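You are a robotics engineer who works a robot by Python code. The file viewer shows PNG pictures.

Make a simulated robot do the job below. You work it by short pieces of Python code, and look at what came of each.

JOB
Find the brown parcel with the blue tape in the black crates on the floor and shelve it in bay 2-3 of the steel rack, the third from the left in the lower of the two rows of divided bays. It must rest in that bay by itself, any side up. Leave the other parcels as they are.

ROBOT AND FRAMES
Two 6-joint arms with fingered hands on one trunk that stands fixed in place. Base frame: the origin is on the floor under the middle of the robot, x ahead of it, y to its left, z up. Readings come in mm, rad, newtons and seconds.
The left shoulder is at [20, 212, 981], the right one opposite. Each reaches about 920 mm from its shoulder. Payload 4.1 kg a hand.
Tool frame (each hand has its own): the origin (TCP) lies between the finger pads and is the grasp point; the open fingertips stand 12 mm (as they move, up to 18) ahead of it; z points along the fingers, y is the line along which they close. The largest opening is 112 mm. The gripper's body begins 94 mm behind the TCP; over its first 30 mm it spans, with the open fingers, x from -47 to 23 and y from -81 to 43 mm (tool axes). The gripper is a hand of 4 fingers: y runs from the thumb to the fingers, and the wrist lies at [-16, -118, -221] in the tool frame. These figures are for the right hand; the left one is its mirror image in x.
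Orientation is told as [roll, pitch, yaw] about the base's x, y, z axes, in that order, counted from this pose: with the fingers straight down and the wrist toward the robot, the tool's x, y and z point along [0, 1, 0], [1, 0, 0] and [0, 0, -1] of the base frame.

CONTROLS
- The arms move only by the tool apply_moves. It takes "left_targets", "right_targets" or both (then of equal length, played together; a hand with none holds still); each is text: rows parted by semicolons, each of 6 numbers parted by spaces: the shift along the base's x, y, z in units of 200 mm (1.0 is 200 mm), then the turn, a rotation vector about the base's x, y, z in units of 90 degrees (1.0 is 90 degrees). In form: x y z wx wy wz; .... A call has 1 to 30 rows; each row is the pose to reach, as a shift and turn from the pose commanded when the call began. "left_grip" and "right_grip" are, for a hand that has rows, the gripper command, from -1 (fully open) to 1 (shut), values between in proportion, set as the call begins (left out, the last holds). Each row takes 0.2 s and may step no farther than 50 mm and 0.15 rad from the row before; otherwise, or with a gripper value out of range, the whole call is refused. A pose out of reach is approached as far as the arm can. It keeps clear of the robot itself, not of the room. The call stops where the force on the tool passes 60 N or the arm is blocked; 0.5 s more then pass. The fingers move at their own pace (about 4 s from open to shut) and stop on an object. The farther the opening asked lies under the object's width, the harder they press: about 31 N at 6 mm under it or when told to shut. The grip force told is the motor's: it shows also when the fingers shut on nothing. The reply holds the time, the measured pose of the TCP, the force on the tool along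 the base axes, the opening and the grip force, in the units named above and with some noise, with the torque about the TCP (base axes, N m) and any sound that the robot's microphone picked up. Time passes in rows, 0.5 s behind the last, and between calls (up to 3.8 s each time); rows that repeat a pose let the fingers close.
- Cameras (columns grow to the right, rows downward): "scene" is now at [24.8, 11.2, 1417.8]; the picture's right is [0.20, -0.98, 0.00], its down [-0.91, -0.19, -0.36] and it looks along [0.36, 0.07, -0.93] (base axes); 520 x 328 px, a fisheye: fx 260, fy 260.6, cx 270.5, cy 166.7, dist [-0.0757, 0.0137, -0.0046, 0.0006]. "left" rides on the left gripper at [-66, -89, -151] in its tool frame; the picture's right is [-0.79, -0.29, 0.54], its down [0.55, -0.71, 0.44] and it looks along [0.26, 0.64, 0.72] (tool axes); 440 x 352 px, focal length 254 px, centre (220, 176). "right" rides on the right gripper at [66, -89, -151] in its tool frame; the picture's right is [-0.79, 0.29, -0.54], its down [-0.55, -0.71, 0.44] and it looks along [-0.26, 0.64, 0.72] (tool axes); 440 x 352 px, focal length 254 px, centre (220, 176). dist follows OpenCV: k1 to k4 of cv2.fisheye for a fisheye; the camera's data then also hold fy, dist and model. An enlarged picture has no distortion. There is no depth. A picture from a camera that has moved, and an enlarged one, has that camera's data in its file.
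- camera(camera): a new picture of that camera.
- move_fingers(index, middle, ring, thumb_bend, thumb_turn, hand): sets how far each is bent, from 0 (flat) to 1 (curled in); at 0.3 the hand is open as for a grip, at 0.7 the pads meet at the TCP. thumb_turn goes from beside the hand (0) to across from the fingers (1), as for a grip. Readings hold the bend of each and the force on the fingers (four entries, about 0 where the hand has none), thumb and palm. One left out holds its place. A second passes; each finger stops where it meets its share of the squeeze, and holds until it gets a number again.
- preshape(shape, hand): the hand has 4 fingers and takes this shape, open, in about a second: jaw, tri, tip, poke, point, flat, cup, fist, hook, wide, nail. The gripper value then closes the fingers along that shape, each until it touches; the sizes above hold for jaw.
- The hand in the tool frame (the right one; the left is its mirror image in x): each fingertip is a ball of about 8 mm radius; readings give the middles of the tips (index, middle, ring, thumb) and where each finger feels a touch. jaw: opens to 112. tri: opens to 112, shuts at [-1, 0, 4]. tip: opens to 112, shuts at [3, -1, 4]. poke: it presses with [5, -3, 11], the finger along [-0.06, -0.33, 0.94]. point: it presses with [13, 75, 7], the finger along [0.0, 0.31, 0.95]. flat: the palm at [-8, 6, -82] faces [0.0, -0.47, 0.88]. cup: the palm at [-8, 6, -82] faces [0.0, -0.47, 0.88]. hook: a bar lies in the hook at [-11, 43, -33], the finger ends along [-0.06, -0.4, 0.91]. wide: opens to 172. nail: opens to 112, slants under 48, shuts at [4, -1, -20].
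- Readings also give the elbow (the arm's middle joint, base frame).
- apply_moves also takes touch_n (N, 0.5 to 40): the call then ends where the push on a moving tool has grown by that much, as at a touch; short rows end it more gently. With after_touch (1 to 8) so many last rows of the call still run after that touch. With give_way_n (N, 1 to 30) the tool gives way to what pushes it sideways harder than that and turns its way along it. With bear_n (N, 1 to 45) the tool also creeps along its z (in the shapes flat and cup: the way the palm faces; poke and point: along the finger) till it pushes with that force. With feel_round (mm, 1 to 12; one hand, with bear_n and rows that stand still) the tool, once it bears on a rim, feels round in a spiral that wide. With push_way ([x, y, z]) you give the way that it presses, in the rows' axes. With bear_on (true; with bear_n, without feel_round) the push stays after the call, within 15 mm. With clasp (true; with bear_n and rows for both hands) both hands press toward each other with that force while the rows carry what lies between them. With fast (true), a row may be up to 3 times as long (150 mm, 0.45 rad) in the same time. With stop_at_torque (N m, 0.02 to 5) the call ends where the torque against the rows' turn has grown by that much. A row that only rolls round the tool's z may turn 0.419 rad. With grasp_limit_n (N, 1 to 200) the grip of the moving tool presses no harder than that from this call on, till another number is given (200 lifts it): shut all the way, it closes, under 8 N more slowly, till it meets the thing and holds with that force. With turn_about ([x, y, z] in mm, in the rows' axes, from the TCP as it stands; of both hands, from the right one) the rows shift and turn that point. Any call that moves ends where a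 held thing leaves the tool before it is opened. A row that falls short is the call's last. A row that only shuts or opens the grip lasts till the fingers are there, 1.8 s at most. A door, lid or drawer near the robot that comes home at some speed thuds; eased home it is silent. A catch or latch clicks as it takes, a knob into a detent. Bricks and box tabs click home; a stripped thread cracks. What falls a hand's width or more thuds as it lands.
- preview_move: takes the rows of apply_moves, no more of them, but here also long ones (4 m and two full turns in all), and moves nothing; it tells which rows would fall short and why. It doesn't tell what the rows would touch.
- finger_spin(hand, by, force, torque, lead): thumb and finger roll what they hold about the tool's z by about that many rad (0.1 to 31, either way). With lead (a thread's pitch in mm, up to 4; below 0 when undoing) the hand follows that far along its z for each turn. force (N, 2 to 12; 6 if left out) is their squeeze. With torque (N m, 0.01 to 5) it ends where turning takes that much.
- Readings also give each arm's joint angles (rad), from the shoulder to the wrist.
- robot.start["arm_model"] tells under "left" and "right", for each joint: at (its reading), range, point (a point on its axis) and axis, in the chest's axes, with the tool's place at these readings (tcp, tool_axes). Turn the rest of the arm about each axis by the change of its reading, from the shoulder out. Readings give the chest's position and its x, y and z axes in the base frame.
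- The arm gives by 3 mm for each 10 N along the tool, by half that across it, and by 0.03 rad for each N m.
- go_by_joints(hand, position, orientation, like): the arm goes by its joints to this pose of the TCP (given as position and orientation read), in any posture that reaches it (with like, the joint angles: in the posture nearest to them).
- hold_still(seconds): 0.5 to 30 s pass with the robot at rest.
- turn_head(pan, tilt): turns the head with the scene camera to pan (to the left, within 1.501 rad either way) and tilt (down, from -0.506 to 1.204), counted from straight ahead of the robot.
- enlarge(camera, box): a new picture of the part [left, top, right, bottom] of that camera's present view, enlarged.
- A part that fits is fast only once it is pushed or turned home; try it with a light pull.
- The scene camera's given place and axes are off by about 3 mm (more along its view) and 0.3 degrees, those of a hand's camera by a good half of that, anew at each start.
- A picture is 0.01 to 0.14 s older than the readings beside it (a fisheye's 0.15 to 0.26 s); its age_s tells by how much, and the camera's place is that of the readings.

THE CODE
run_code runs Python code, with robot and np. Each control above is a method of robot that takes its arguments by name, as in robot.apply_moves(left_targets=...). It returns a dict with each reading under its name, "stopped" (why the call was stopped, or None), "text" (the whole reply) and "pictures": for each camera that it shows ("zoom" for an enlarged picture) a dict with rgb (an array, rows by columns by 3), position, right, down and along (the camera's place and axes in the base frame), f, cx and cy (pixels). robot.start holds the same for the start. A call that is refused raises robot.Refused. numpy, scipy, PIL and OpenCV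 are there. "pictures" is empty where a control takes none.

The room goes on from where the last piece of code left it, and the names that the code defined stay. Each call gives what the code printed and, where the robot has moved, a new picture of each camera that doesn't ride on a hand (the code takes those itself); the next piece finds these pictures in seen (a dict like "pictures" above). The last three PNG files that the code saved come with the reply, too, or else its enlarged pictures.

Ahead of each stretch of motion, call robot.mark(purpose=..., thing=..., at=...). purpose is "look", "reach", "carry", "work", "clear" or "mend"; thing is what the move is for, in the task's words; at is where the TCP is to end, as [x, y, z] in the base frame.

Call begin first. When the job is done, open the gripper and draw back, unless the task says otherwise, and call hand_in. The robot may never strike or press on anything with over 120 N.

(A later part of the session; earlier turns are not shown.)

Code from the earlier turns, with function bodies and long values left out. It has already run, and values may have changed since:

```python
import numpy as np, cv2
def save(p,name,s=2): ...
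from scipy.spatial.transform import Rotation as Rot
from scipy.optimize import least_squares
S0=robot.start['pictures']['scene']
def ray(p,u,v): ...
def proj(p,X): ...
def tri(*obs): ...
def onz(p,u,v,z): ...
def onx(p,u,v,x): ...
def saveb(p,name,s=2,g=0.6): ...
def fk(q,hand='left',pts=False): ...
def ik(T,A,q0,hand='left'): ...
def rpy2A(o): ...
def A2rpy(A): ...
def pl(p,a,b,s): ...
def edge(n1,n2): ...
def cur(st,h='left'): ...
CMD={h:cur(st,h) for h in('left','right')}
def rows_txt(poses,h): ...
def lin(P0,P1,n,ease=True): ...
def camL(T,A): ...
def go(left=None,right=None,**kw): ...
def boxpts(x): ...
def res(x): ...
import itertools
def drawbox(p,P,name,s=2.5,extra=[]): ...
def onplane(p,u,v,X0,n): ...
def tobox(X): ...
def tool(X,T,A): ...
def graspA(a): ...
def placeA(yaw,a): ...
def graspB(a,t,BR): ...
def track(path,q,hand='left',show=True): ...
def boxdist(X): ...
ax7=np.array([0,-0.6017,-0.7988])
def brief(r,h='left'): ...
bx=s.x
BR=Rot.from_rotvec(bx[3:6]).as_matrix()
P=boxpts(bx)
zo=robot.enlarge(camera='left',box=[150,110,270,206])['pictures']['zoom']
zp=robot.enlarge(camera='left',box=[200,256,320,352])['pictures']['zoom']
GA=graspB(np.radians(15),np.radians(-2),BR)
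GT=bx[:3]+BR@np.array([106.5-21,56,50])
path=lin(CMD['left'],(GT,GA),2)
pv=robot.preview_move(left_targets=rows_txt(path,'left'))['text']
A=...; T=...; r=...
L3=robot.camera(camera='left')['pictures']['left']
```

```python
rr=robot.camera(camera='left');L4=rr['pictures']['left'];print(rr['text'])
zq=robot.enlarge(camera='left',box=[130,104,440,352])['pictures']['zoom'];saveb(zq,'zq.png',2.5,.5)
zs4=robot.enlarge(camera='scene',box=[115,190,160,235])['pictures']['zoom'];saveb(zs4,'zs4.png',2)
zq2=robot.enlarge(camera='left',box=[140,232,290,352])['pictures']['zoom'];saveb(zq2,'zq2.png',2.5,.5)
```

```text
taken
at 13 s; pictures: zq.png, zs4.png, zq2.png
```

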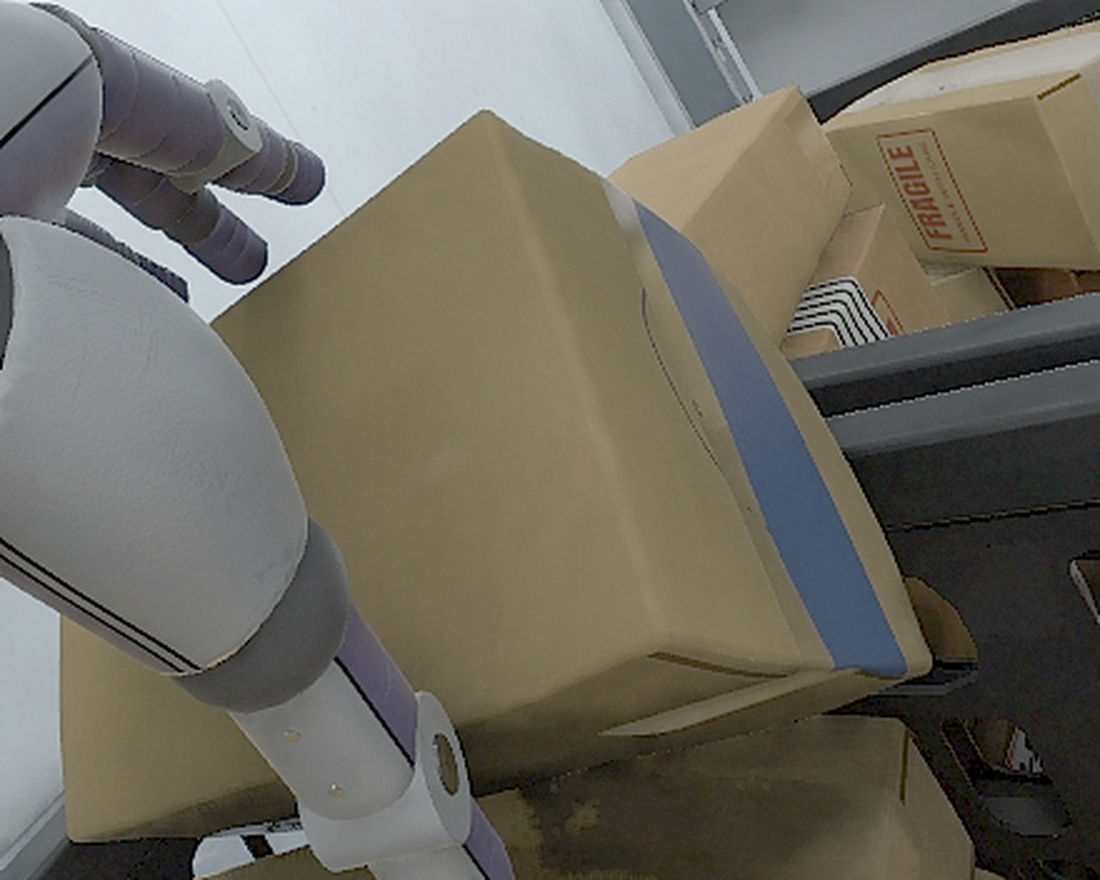

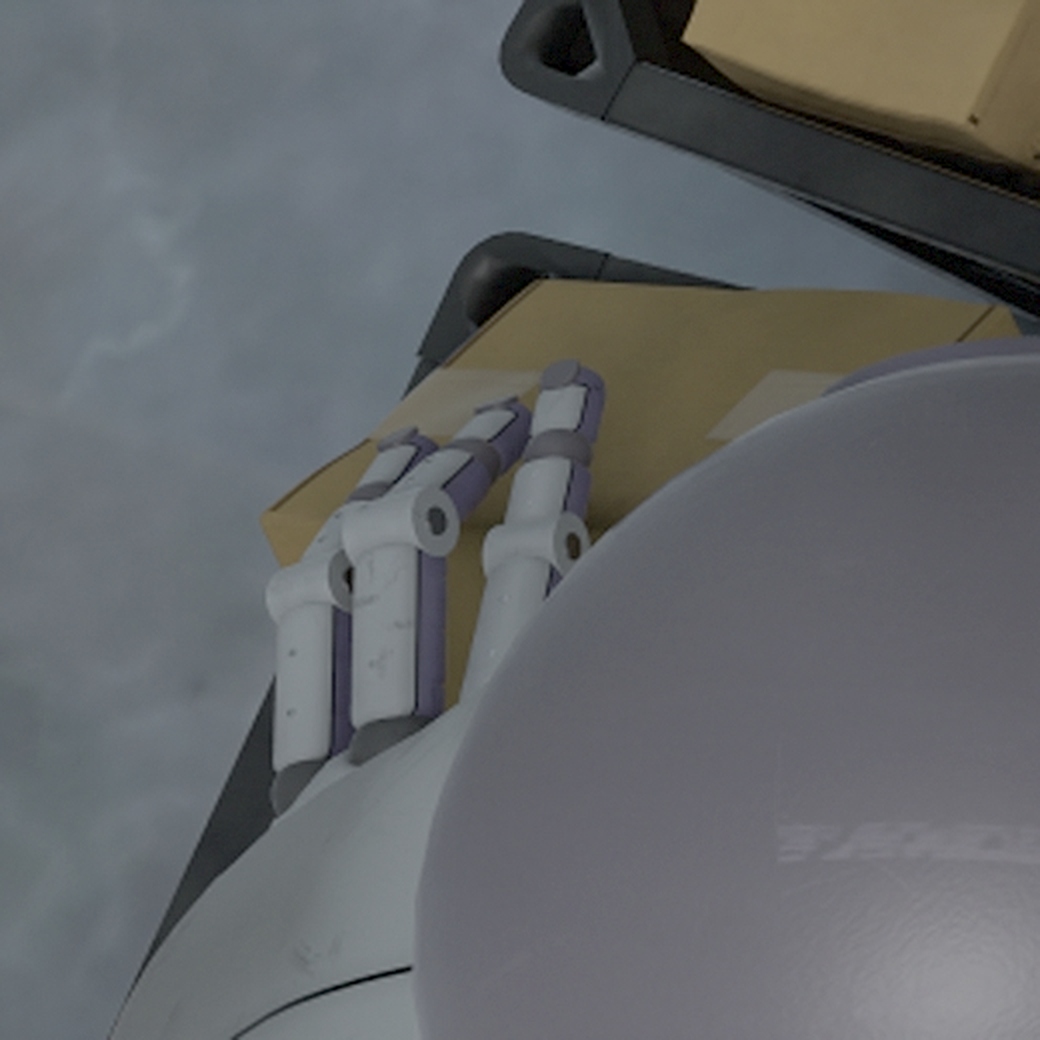

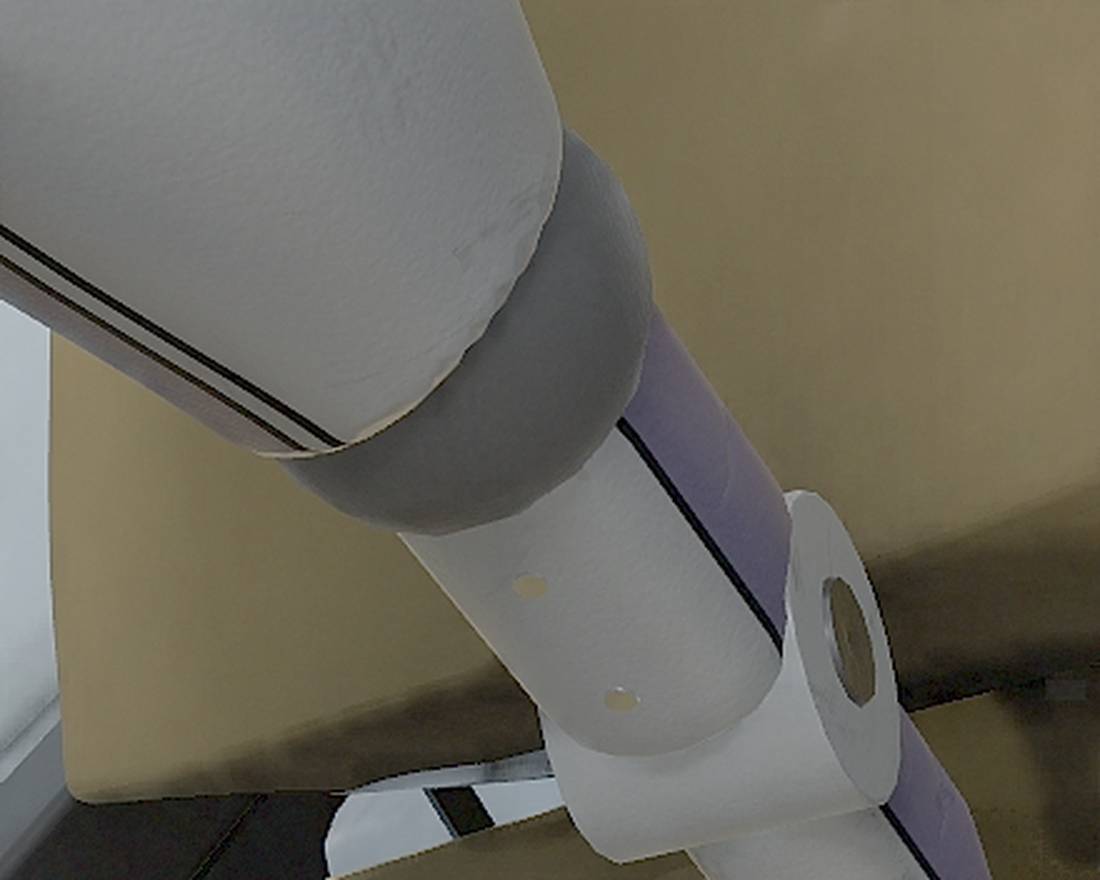

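```python
bx_old=bx.copy()
def fitpose(pt,ln,x0,dims):
    def res(x):
        P=boxpts(np.r_[x,dims]);o=[]
        for p,s,c,uv,w in pt:
            X=P(*c);oo,d=ray(p,uv[0]/s,uv[1]/s);o+=list(w*np.cross(X-oo,d))
        for p,s,a,b,uv,w in ln:
            oo,d=ray(p,uv[0]/s,uv[1]/s);n=np.cross(P(*b)-P(*a),d);n/=np.linalg.norm(n);o.append(w*n@(P(*a)-oo))
        return np.array(o)
    s=least_squares(res,x0);print('res',s.fun.round(1));return np.r_[s.x,dims]
pt=[(zq,2.5,(1,0,0),(486,107),2),(zq,2.5,(1,0,1),(663,648),1.5),(zq,2.5,(0,0,1),(940,672),1),(zq,2.5,(1,1,1),(66,842),1.5),(zs4,2,(0,1,0),(540,279),1),(zs4,2,(1,1,0),(258,515),1),(zs4,2,(0,0,0),(1000,295),.7)]
ln=[(zq,2.5,(1,0,0),(1,1,0),(213,320),2),(zq,2.5,(1,1,0),(1,1,1),(61,620),2),(zq,2.5,(1,0,1),(1,1,1),(460,725),2),(zq,2.5,(1,0,1),(1,1,1),(275,780),2),(zq,2.5,(0,0,1),(0,1,1),(820,715),1),(zq,2.5,(0,0,1),(0,1,1),(520,788),1),(zq,2.5,(1,0,0),(0,0,0),(605,180),1),(zs4,2,(0,0,0),(0,1,0),(750,290),1)]
bx=fitpose(pt,ln,bx[:6],bx[6:]);BR=Rot.from_rotvec(bx[3:6]).as_matrix();P=boxpts(bx);print(bx,BR,sep='\n')
T,A=cur(r)
for c in itertools.product((0,1),repeat=3): print(c,P(*c),P(*c)-boxpts(bx_old)(*c),tool(P(*c),T,A))
print('TCP',tobox(T),'axes in box',BR.T@A)
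print([tobox(T+A@np.array(tp)).round(1).tolist() for tp in r['left_fingertips']],'touch',T+A@np.array(r['left_touch'][3]),tobox(T+A@np.array(r['left_touch'][3])))
print(zq['position'],L3['position'])
drawbox(zq,P,'fit.png')
```

```text
res [-0.   0.  -1.5  1.6 -0.9  1.3  0.4 -0.2  0.4 -1.  -0.5 -2.  -0.4 -0.7 -0.5  0.7  0.6  0.4  3.8 -0.5  0.2  0.6  0.9 -1.1 -0.6 -1.9 -1.8 -1.5  0.1]
[156.54  549.209 358.38    0.09   -2.4     0.229 106.862 150.906  95.359]
[[-0.743 -0.128 -0.657]
 [-0.001  0.982 -0.19 ]
 [ 0.669 -0.14  -0.73 ]]
(0, 0, 0) [156.54  549.209 358.38 ] [ -8.113 -16.564 -17.398] [-87.468  23.789  76.905]
(0, 0, 1) [ 93.907 531.101 288.791] [-15.429  -3.173 -15.985] [-70.856 -70.112  77.317]
(0, 1, 0) [137.213 697.368 337.222] [  6.062 -10.798  -1.486] [ 56.051  49.35  115.909]
(0, 1, 1) [ 74.58  679.26  267.633] [-1.254  2.593 -0.074] [ 72.663 -44.55  116.322]
(1, 0, 0) [ 77.13  549.062 429.89 ] [ -3.773 -14.274 -12.218] [-60.191  28.16  -26.326]
(1, 0, 1) [ 14.497 530.954 360.301] [-11.089  -0.883 -10.805] [-43.58  -65.74  -25.913]
(1, 1, 0) [ 57.803 697.222 408.732] [10.402 -8.508  3.694] [83.328 53.722 12.679]
(1, 1, 1) [ -4.83  679.114 339.143] [3.086 4.883 5.107] [ 99.94  -40.179  13.092]
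TCP [95.643 59.28  38.329] axes in box [[ 0.255  0.041 -0.966]
 [ 0.951  0.169  0.258]
 [ 0.174 -0.985  0.004]]
[[94.3, 59.4, -33.8], [97.1, 80.8, -22.8], [107.2, 102.8, -18.5], [97.5, 48.6, 115.0]] touch [ -3.054 578.862 326.037] [ 96.91   54.088 122.794]
[-76.1 471.7 431.8] [-76.1 471.7 431.8]
at 13 s; pictures: fit.png
```

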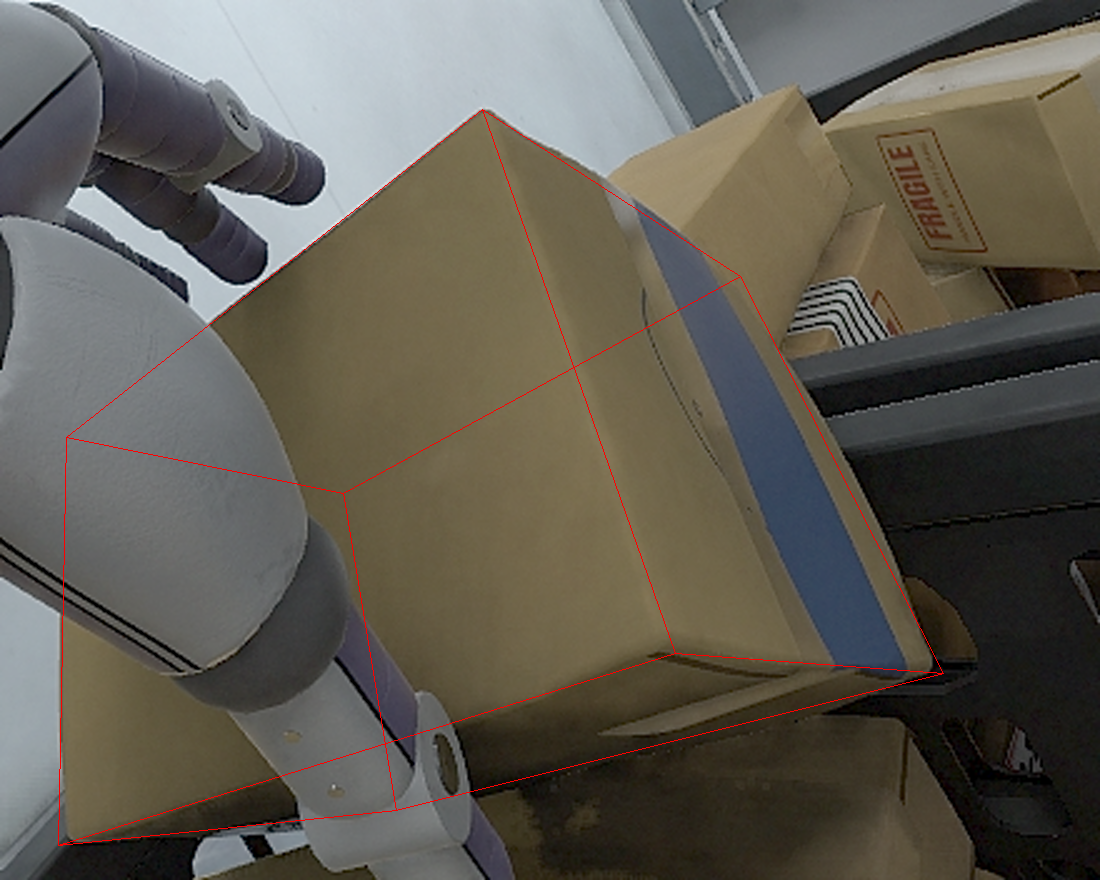

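```python
for a,t,d,j,k in[(15,-2,20,46,49),(15,-4,20,46,49),(17,-2,21,46,49),(17,-3,21,46,49),(19,-1,22,46,49),(19,-3,22,46,49)]:
    GA=graspB(np.radians(a),np.radians(t),BR);GT=bx[:3]+BR@np.array([106.5-d,j,k])
    print(a,t,GT,ik(GT,GA,r['left_joint angles']),[tobox(GT+GA@np.array(tp)).round(1).tolist() for tp in r['left_fingertips'][:3]+[[0,-71,-1]]])
robot.mark(purpose='mend',thing='brown parcel with the blue tape',at=GT.round().tolist())
r=robot.move_fingers(thumb_bend=0.22,hand='left');brief(r)
T,A=cur(r);print(tobox(T),[tobox(T+A@np.array(tp)).round(1).tolist() for tp in r['left_fingertips']],T+A@np.array(r['left_fingertips'][3]))
zq=robot.enlarge(camera='left',box=[130,104,440,352])['pictures']['zoom'];drawbox(zq,P,'zq.png')
```

```text
15 -2 [ 54.186 584.948 374.056] (array([ 1.959,  1.982,  0.   ,  0.341,  1.531,  1.579, -2.692]), np.float64(4.493918780482732e-13)) [[79.8, 34.5, -21.9], [83.2, 57.4, -14.7], [93.4, 79.8, -14.8], [89.9, 45.1, 119.9]]
15 -4 [ 54.186 584.948 374.056] (array([ 1.954,  1.925,  0.   ,  0.458,  1.521,  1.542, -2.752]), np.float64(5.790737339354644e-13)) [[77.4, 35.2, -21.8], [81.1, 58.0, -14.5], [91.3, 80.3, -14.7], [92.2, 44.5, 119.8]]
17 -2 [ 54.929 584.95  373.387] (array([ 1.961,  1.964,  0.   ,  0.407,  1.555,  1.569, -2.761]), np.float64(2.711264618923338e-13)) [[78.4, 34.8, -21.9], [82.6, 57.5, -14.7], [93.6, 79.5, -14.8], [88.8, 45.0, 119.9]]
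17 -3 [ 54.929 584.95  373.387] (array([ 1.959,  1.937,  0.   ,  0.462,  1.551,  1.55 , -2.789]), np.float64(2.861317187867159e-13)) [[77.2, 35.1, -21.9], [81.6, 57.9, -14.6], [92.6, 79.8, -14.7], [90.0, 44.6, 119.9]]
19 -1 [ 55.672 584.951 372.718] (array([ 1.966,  1.979,  0.   ,  0.406,  1.585,  1.578, -2.795]), np.float64(3.307476213612654e-13)) [[78.2, 34.6, -22.0], [83.1, 57.3, -14.8], [94.8, 78.8, -14.8], [86.6, 45.3, 120.0]]
19 -3 [ 55.672 584.951 372.718] (array([ 1.962,  1.928,  0.   ,  0.512,  1.577,  1.543, -2.849]), np.float64(7.35810546164109e-13)) [[75.9, 35.4, -21.9], [81.0, 58.0, -14.6], [92.7, 79.5, -14.7], [89.0, 44.5, 119.9]]
stopped None t 14.7
  left_position [51.2, 603.3, 385.6]
  left_orientation [-0.107, -0.803, 0.51]
  left_force [-1.5, 0.7, 6.4]
  left_mean force [0.04, -2.17, 12.25]
  left_ft_torque [-0.13, 0.33, -0.06]
  left_gripper_width 130.9
  left_grip_force 2.4
  left_shape fingers
  left_bend [0.25, 0.3, 0.3, 0.19, 0.95]
  left_finger forces [0.0, 0.0, 0.1, 0.0, 5.6, 0.1]
  left_fingertips [[-12.8, 71.0, 1.0], [10.2, 63.9, 3.9], [34.4, 63.8, -0.2], [-2.0, -75.0, -1.4]]
  left_touch [None, None, None, [2.9, -82.4, 3.1]]
  left_joint angles [1.974, 1.96, 0.0, 0.391, 1.618, 1.566, -2.595]
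  left_elbow [-108.1, 439.3, 712.2]
[96.419 62.782 39.052] [[94.3, 61.8, -33.1], [97.3, 83.4, -22.4], [107.5, 105.4, -18.6], [95.0, 48.9, 112.8]] [  5.627 575.701 332.757]
at 15 s; pictures: scene, zq.png
```

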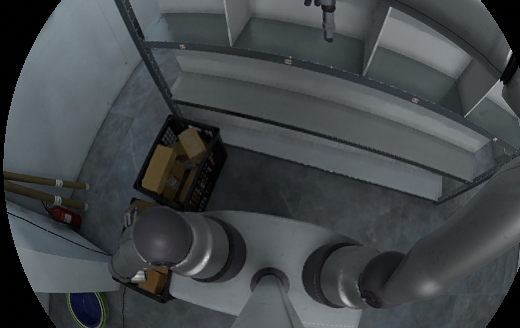

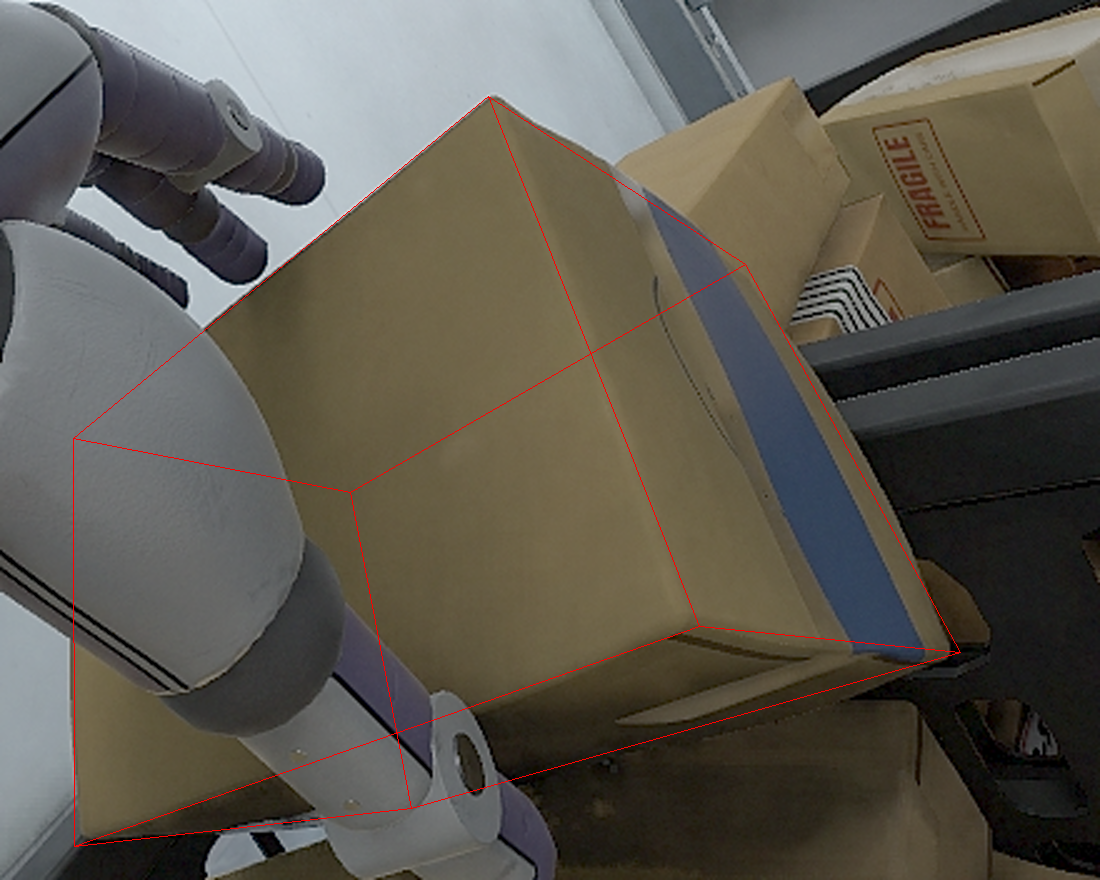

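```python
CMD['left']=(np.array([50.9,603.2,384.4]),rpy2A([-0.108,-0.818,0.511]))
th=np.array([-1,-75.5,-2.]);T0c,A0c=CMD['left'];print(tobox(T0c+A0c@th))
GA=graspB(np.radians(16),np.radians(-1),BR);rv=Rot.from_matrix(GA@A0c.T).as_rotvec()
path=[]
for s,tb in[(.3,(94,44,112.8)),(.6,(91.5,41.5,115)),(.85,(89.5,41,117.5)),(1,(88,41,119))]:
    A=Rot.from_rotvec(s*rv).as_matrix()@A0c;path.append((bx[:3]+BR@np.array(tb)-A@th,A))
GT=path[-1][0];print(GT,tobox(GT));track(path,r['left_joint angles'])
pv=robot.preview_move(left_targets=rows_txt(path,'left'))['text'];print(pv)
if pv.startswith('every row'):
    robot.mark(purpose='reach',thing='brown parcel with the blue tape',at=GT.round().tolist())
    r=go(left=path,touch_n=10);brief(r)
    T,A=cur(r);print(tobox(T),[tobox(T+A@np.array(tp)).round(1).tolist() for tp in r['left_fingertips']])
    zq=robot.enlarge(camera='left',box=[130,104,440,352])['pictures']['zoom'];drawbox(zq,P,'zq.png')
```

```text
[ 94.13   50.117 114.57 ]
[ 59.219 582.918 377.528] [85.087 42.876 43.546]
[ 55. 594. 386.] [ 1.97  1.95  0.    0.44  1.6   1.58 -2.67] 0.0 elb [-110.  441.  715.] wr [-176.  517.  451.]
[ 57. 588. 383.] [ 1.96  1.95  0.    0.44  1.58  1.59 -2.71] 0.0 elb [-108.  441.  714.] wr [-174.  515.  450.]
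[ 58. 585. 380.] [ 1.96  1.96  0.    0.42  1.56  1.59 -2.74] 0.0 elb [-106.  439.  712.] wr [-173.  516.  448.]
[ 59. 583. 378.] [ 1.96  1.96  0.    0.4   1.55  1.59 -2.75] 0.0 elb [-105.  437.  710.] wr [-173.  516.  447.]
every row is in reach
left fingertips at the last pose, as now bent (base frame): [[112.0, 583.0, 428.0], [101.0, 605.0, 422.0], [91.0, 626.0, 425.0], [9.0, 563.0, 325.0]]
stopped None t 16.2
  left_position [59.3, 580.4, 377.5]
  left_orientation [0.063, -0.804, 0.287]
  left_force [0.3, 0.0, -0.2]
  left_ft_torque [0.01, -0.01, -0.02]
  left_gripper_width 133.0
  left_grip_force 0.1
  left_shape fingers
  left_bend [0.25, 0.3, 0.3, 0.15, 0.93]
  left_finger forces [0.1, 0.0, 0.0, 0.0, 0.0, 0.0]
  left_fingertips [[-12.8, 71.0, 1.0], [10.2, 63.9, 3.9], [34.4, 63.8, -0.2], [-8.1, -77.3, -2.8]]
  left_joint angles [1.96, 1.965, 0.0, 0.412, 1.552, 1.59, -2.752]
  left_elbow [-107.2, 436.6, 710.4]
  left joints allow a turn about the tool's z of [0.349, -2.967]
[85.011 40.397 43.992] [[79.7, 28.8, -27.0], [83.2, 51.7, -19.8], [93.7, 73.9, -19.7], [86.5, 31.3, 121.2]]
at 16 s; pictures: scene, zq.png
```

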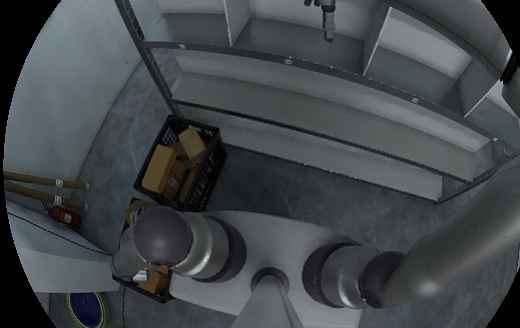

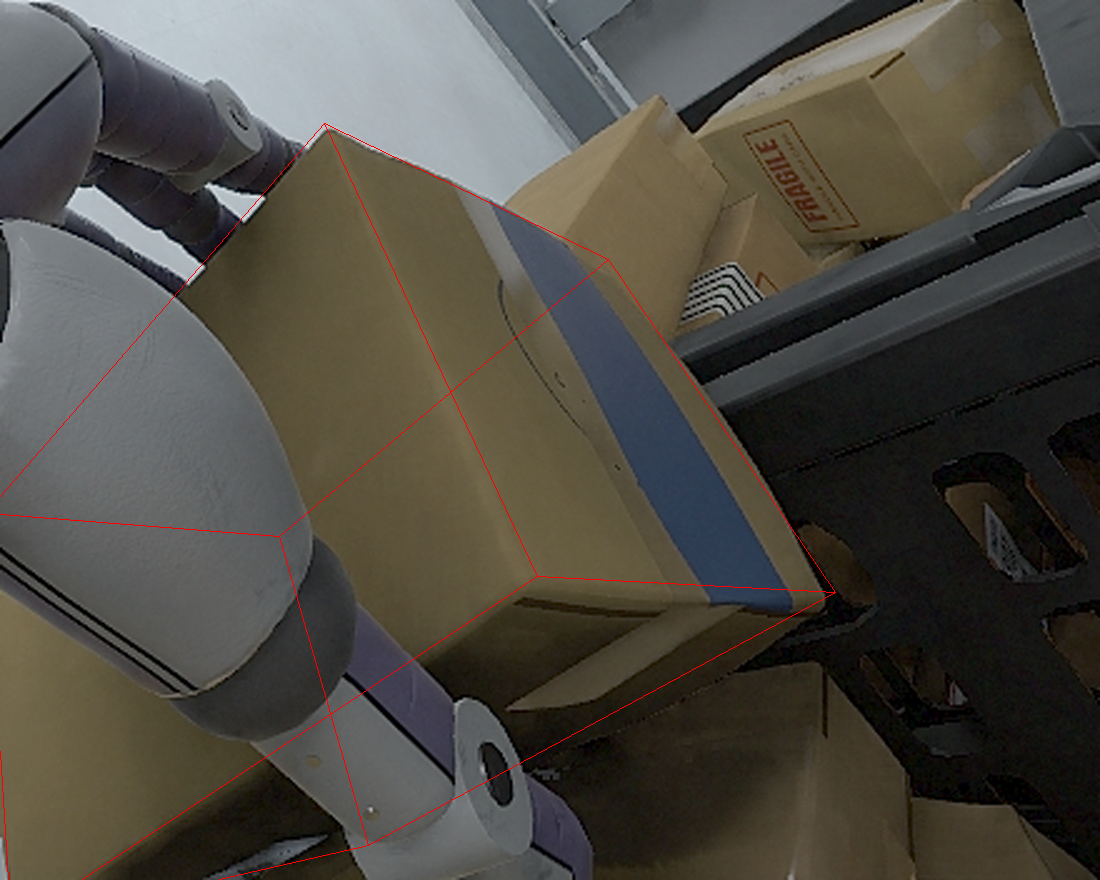

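```python
CMD['left']=cur(r);T,A=CMD['left']
GT=T+BR@np.array([0,7,3.]);path=[(T+.7*(GT-T),A)]+[(GT,A)]*7
robot.mark(purpose='reach',thing='brown parcel with the blue tape',at=GT.round().tolist())
r=go(left=path,left_grip=1);brief(r)
T,A=cur(r);print(tobox(T),[tobox(T+A@np.array(tp)).round(1).tolist() for tp in r['left_fingertips']])
zq=robot.enlarge(camera='left',box=[100,80,440,352])['pictures']['zoom'];drawbox(zq,P,'zq.png')
zs5=robot.enlarge(camera='scene',box=[115,190,160,235])['pictures']['zoom'];drawbox(zs5,P,'zs5.png',2)
```

```text
stopped None t 17.9
  left_position [55.6, 585.4, 373.2]
  left_orientation [0.061, -0.802, 0.29]
  left_force [-2.3, -3.4, 0.0]
  left_mean force [-2.38, -4.39, 0.85]
  left_ft_torque [0.02, 0.05, 0.04]
  left_gripper_width 95.4
  left_grip_force 31.0
  left_shape jaw
  left_bend [0.34, 0.36, 0.36, 0.36, 0.97]
  left_finger forces [32.1, 8.7, 5.4, 0.0, 48.1, 0.0]
  left_fingertips [[-11.2, 58.3, 4.6], [11.1, 55.7, 3.7], [33.5, 56.2, 0.4], [-2.3, -59.5, 3.4]]
  left_touch [[-12.3, 49.3, -27.7], [10.7, 49.2, 4.1], [33.5, 49.9, -0.4], [-3.0, -51.1, -24.9]]
  left_joint angles [1.962, 2.011, 0.0, 0.295, 1.55, 1.592, -2.679]
  left_elbow [-103.9, 423.4, 700.4]
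  left joints allow a turn about the tool's z of [0.0, -2.967]
[84.876 46.383 48.61 ] [[76.6, 37.4, -9.7], [83.5, 58.6, -7.0], [92.7, 79.3, -7.4], [81.8, 44.5, 108.1]]
at 18 s; pictures: scene, zq.png, zs5.png
```

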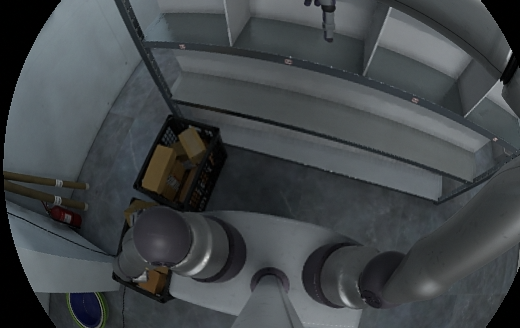

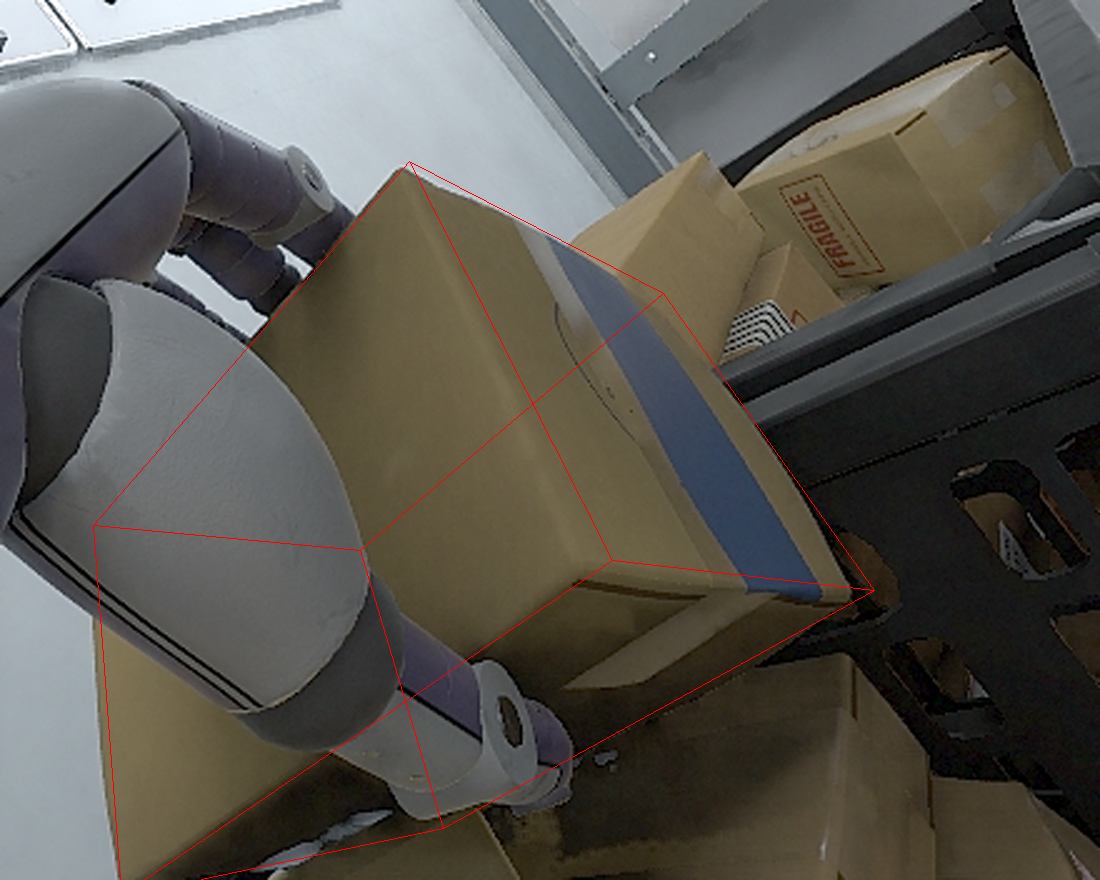

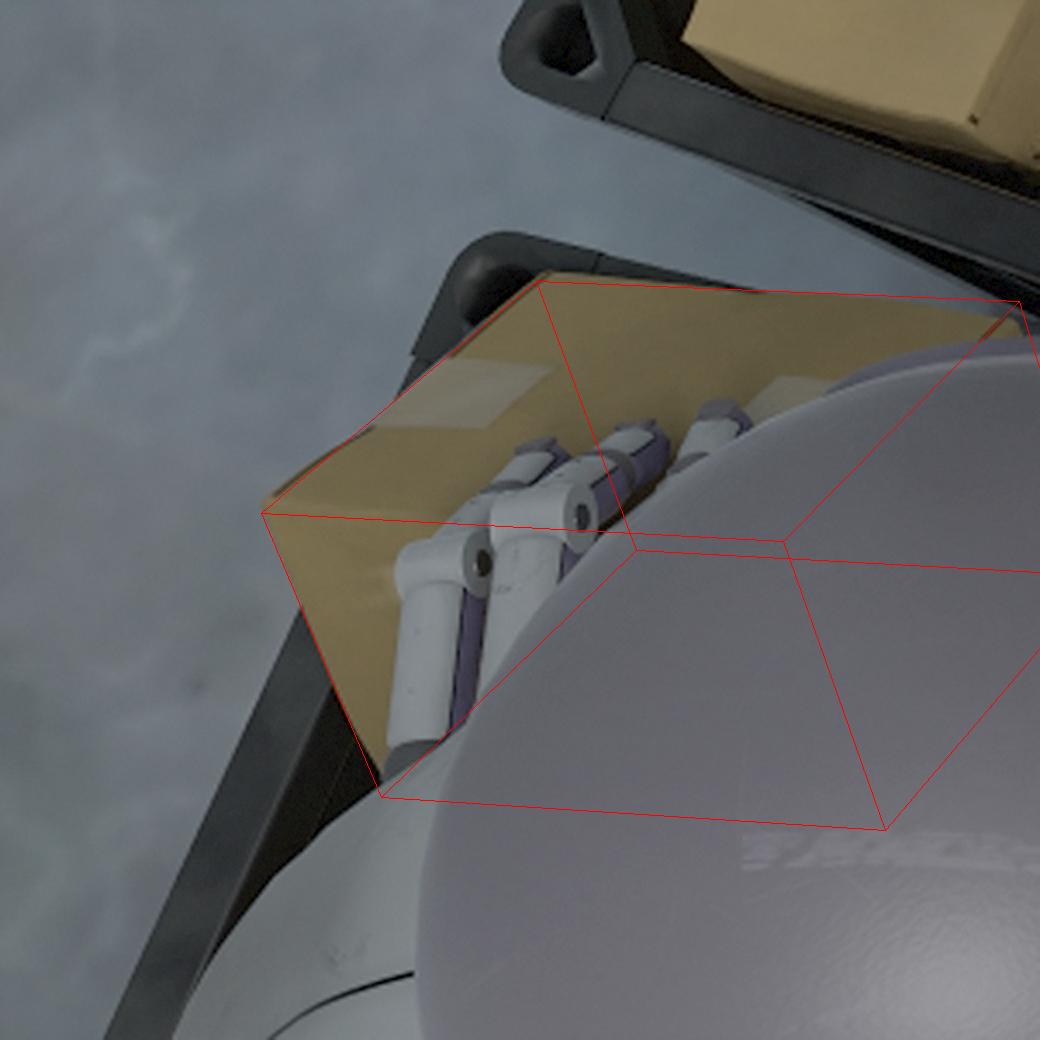

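```python
CMD['left']=cur(r);T,A=CMD['left']
zq_g=zq
path=[]
for dz in(5,14,28,46,68,92,116,138,155):
    s=dz/155;path.append((T+np.array([-2*min(1,dz/14)+14*s*s,-2*min(1,dz/5)-22*s,dz]),A@Rot.from_rotvec(ax7*0.32*s**1.3).as_matrix()))
Q=track(path,r['left_joint angles'])
BT=np.array([tool(P(*c),T,A) for c in itertools.product((0,1),repeat=3)])
for Tt,At in path[1::2]: print((Tt+BT@At.T)[[1,2,3,7]].round().tolist())
pv=robot.preview_move(left_targets=rows_txt(path,'left'))['text'];print(pv)
```

```text
[ 55. 583. 378.] [ 1.96  1.97  0.    0.38  1.55  1.59 -2.72] 0.0 elb [-107.  435.  708.] wr [-178.  517.  448.]
[ 54. 581. 387.] [ 1.97  1.92  0.    0.49  1.54  1.6  -2.77] 0.0 elb [-112.  448.  722.] wr [-179.  516.  456.]
[ 54. 579. 401.] [ 1.97  1.85  0.    0.62  1.54  1.6  -2.81] 0.0 elb [-117.  464.  741.] wr [-179.  514.  470.]
[ 55. 577. 419.] [ 1.98  1.78  0.    0.76  1.53  1.6  -2.85] 0.0 elb [-122.  480.  762.] wr [-179.  513.  488.]
[ 56. 574. 441.] [ 1.98  1.7   0.    0.9   1.53  1.6  -2.87] 0.0 elb [-127.  495.  786.] wr [-178.  511.  509.]
[ 59. 570. 465.] [ 1.99  1.63  0.    1.03  1.52  1.6  -2.87] 0.0 elb [-130.  509.  810.] wr [-176.  510.  532.]
[ 61. 567. 489.] [ 1.99  1.56  0.    1.15  1.52  1.59 -2.86] 0.0 elb [-133.  520.  833.] wr [-174.  508.  554.]
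[ 65. 564. 511.] [ 1.99  1.5   0.    1.24  1.51  1.59 -2.84] 0.0 elb [-134.  528.  854.] wr [-172.  507.  575.]
[ 68. 561. 528.] [ 1.99  1.45  0.    1.31  1.51  1.59 -2.82] 0.0 elb [-134.  534.  869.] wr [-169.  506.  591.]
[[93.0, 526.0, 304.0], [135.0, 693.0, 350.0], [73.0, 674.0, 280.0], [-7.0, 675.0, 352.0]]
[[95.0, 518.0, 339.0], [136.0, 687.0, 378.0], [75.0, 664.0, 308.0], [-6.0, 668.0, 378.0]]
[[102.0, 505.0, 392.0], [140.0, 678.0, 417.0], [82.0, 648.0, 348.0], [-1.0, 656.0, 414.0]]
[[112.0, 492.0, 447.0], [147.0, 667.0, 455.0], [91.0, 629.0, 387.0], [6.0, 643.0, 449.0]]
every row is in reach
left fingertips at the last pose, as now bent (base frame): [[109.0, 579.0, 570.0], [100.0, 598.0, 562.0], [90.0, 618.0, 559.0], [37.0, 537.0, 488.0]]
at 18 s; pictures: scene
```

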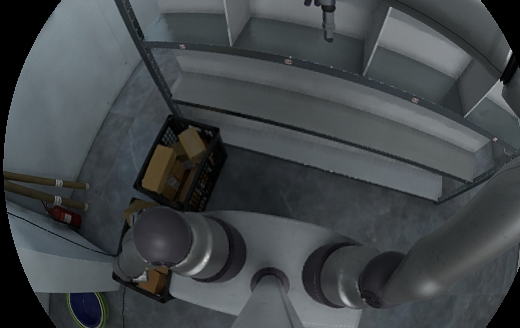

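```python
robot.mark(purpose='carry',thing='brown parcel with the blue tape',at=path[-1][0].round().tolist())
r=go(left=path);brief(r)
T,A=cur(r)
def heldP(T,A,BT):
    return lambda i,j,k:T+A@(BT[0]+i*(BT[4]-BT[0])+j*(BT[2]-BT[0])+k*(BT[1]-BT[0]))
zq=robot.enlarge(camera='left',box=[100,80,440,352])['pictures']['zoom'];saveb(zq,'zq.png',2.5,.5)
zs6=robot.enlarge(camera='scene',box=[100,180,190,310])['pictures']['zoom'];drawbox(zs6,heldP(T,A,BT),'zs6.png',2)
```

```text
stopped None t 20.2
  left_position [67.9, 565.0, 529.2]
  left_orientation [-0.371, -0.751, 0.644]
  left_force [0.3, 0.4, -4.6]
  left_ft_torque [-0.15, 0.05, -0.01]
  left_gripper_width 95.4
  left_grip_force 31.4
  left_shape jaw
  left_bend [0.34, 0.36, 0.36, 0.37, 0.97]
  left_finger forces [30.7, 8.6, 6.2, 0.0, 47.9, 0.0]
  left_fingertips [[-11.2, 58.3, 4.6], [11.1, 55.7, 3.7], [33.5, 56.2, 0.4], [-1.8, -58.9, 3.4]]
  left_touch [[-12.5, 49.3, -28.1], [11.4, 49.6, 5.0], [33.4, 51.3, -0.1], [-3.4, -51.4, -25.3]]
  left_joint angles [1.993, 1.447, 0.0, 1.326, 1.518, 1.58, -2.829]
  left_elbow [-133.8, 535.8, 871.8]
  left joints allow a turn about the tool's z of [0.349, -2.618]
at 20 s; pictures: scene, zq.png, zs6.png
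```

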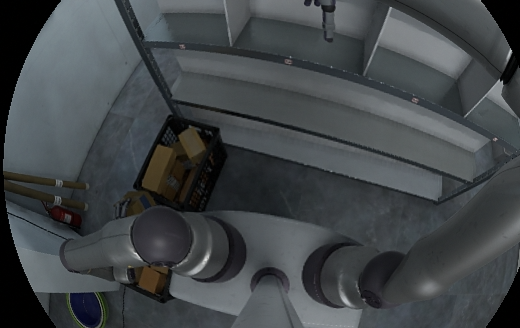

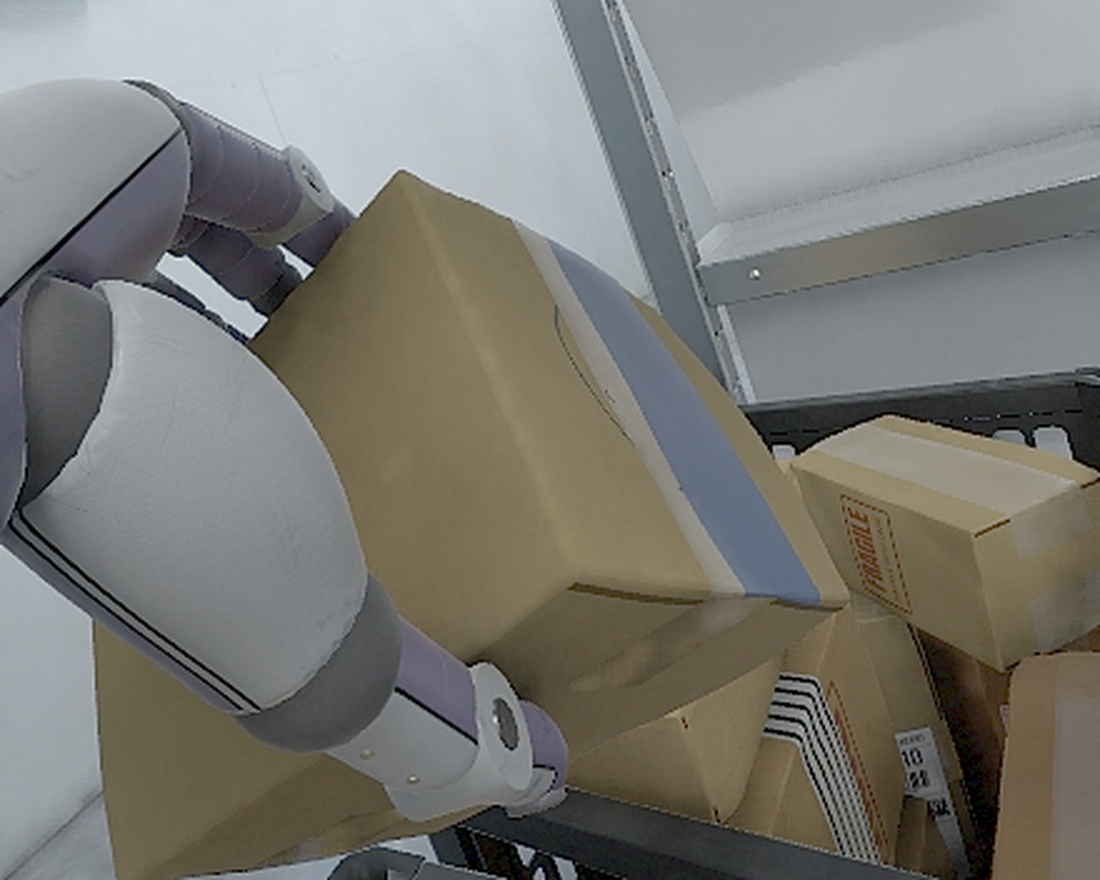

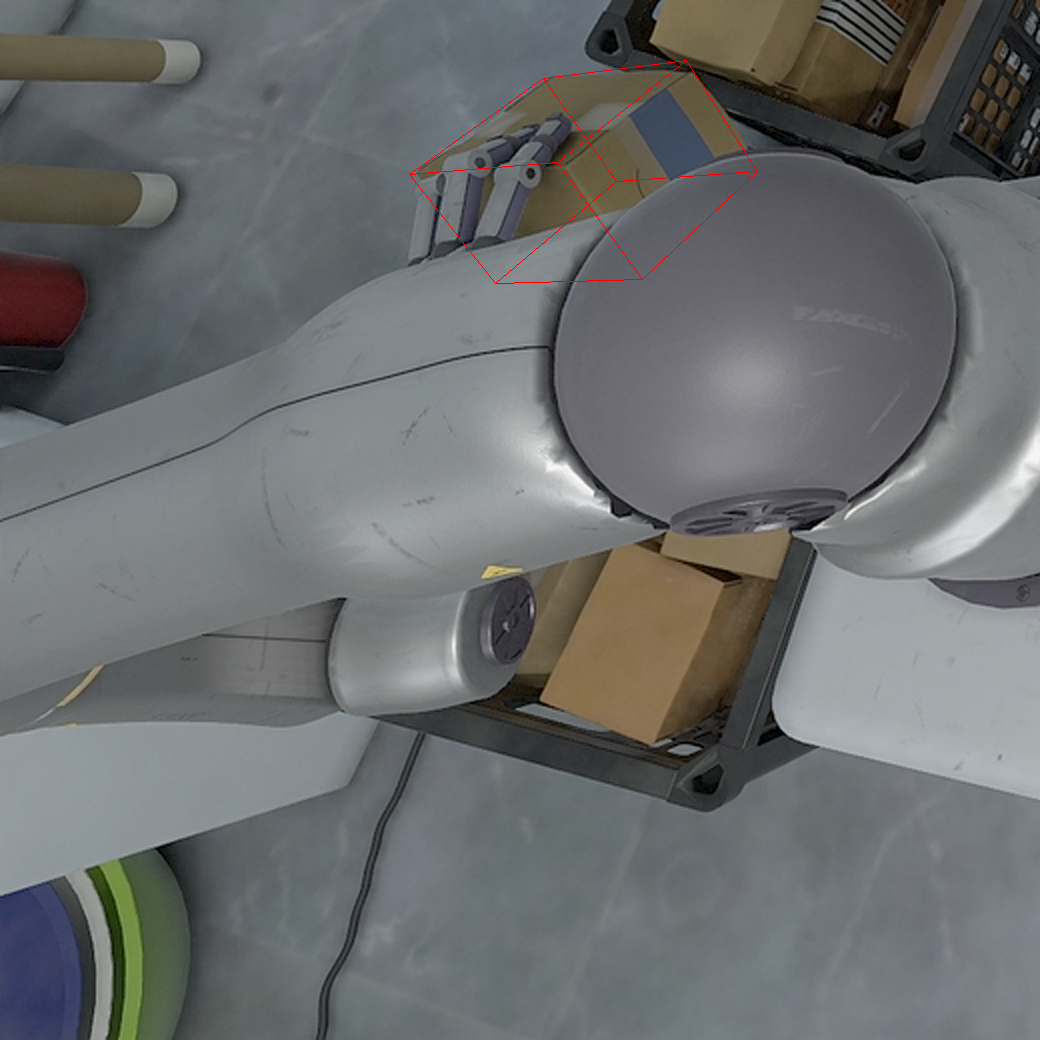

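```python
zs7=robot.enlarge(camera='scene',box=[118,184,166,222])['pictures']['zoom'];saveb(zs7,'zs7.png',2)
zR=robot.enlarge(camera='scene',box=[330,100,520,328])['pictures']['zoom'];saveb(zR,'zR.png',2,.7)
print(onz(S0,700/3,632/3,950),onz(S0,950/3,672/3,950),onz(S0,700/3,632/3,880))
for h in ('right',):
    print(r['right_position'],CMD['right'][0])
```

```text
[104.172  97.427 950.   ] [109.704 -57.911 950.   ] [116.048 110.329 880.   ]
[462.7, 0.4, 1127.1] [ 462.7    0.3 1127.1]
at 20 s; pictures: zs7.png, zR.png
```

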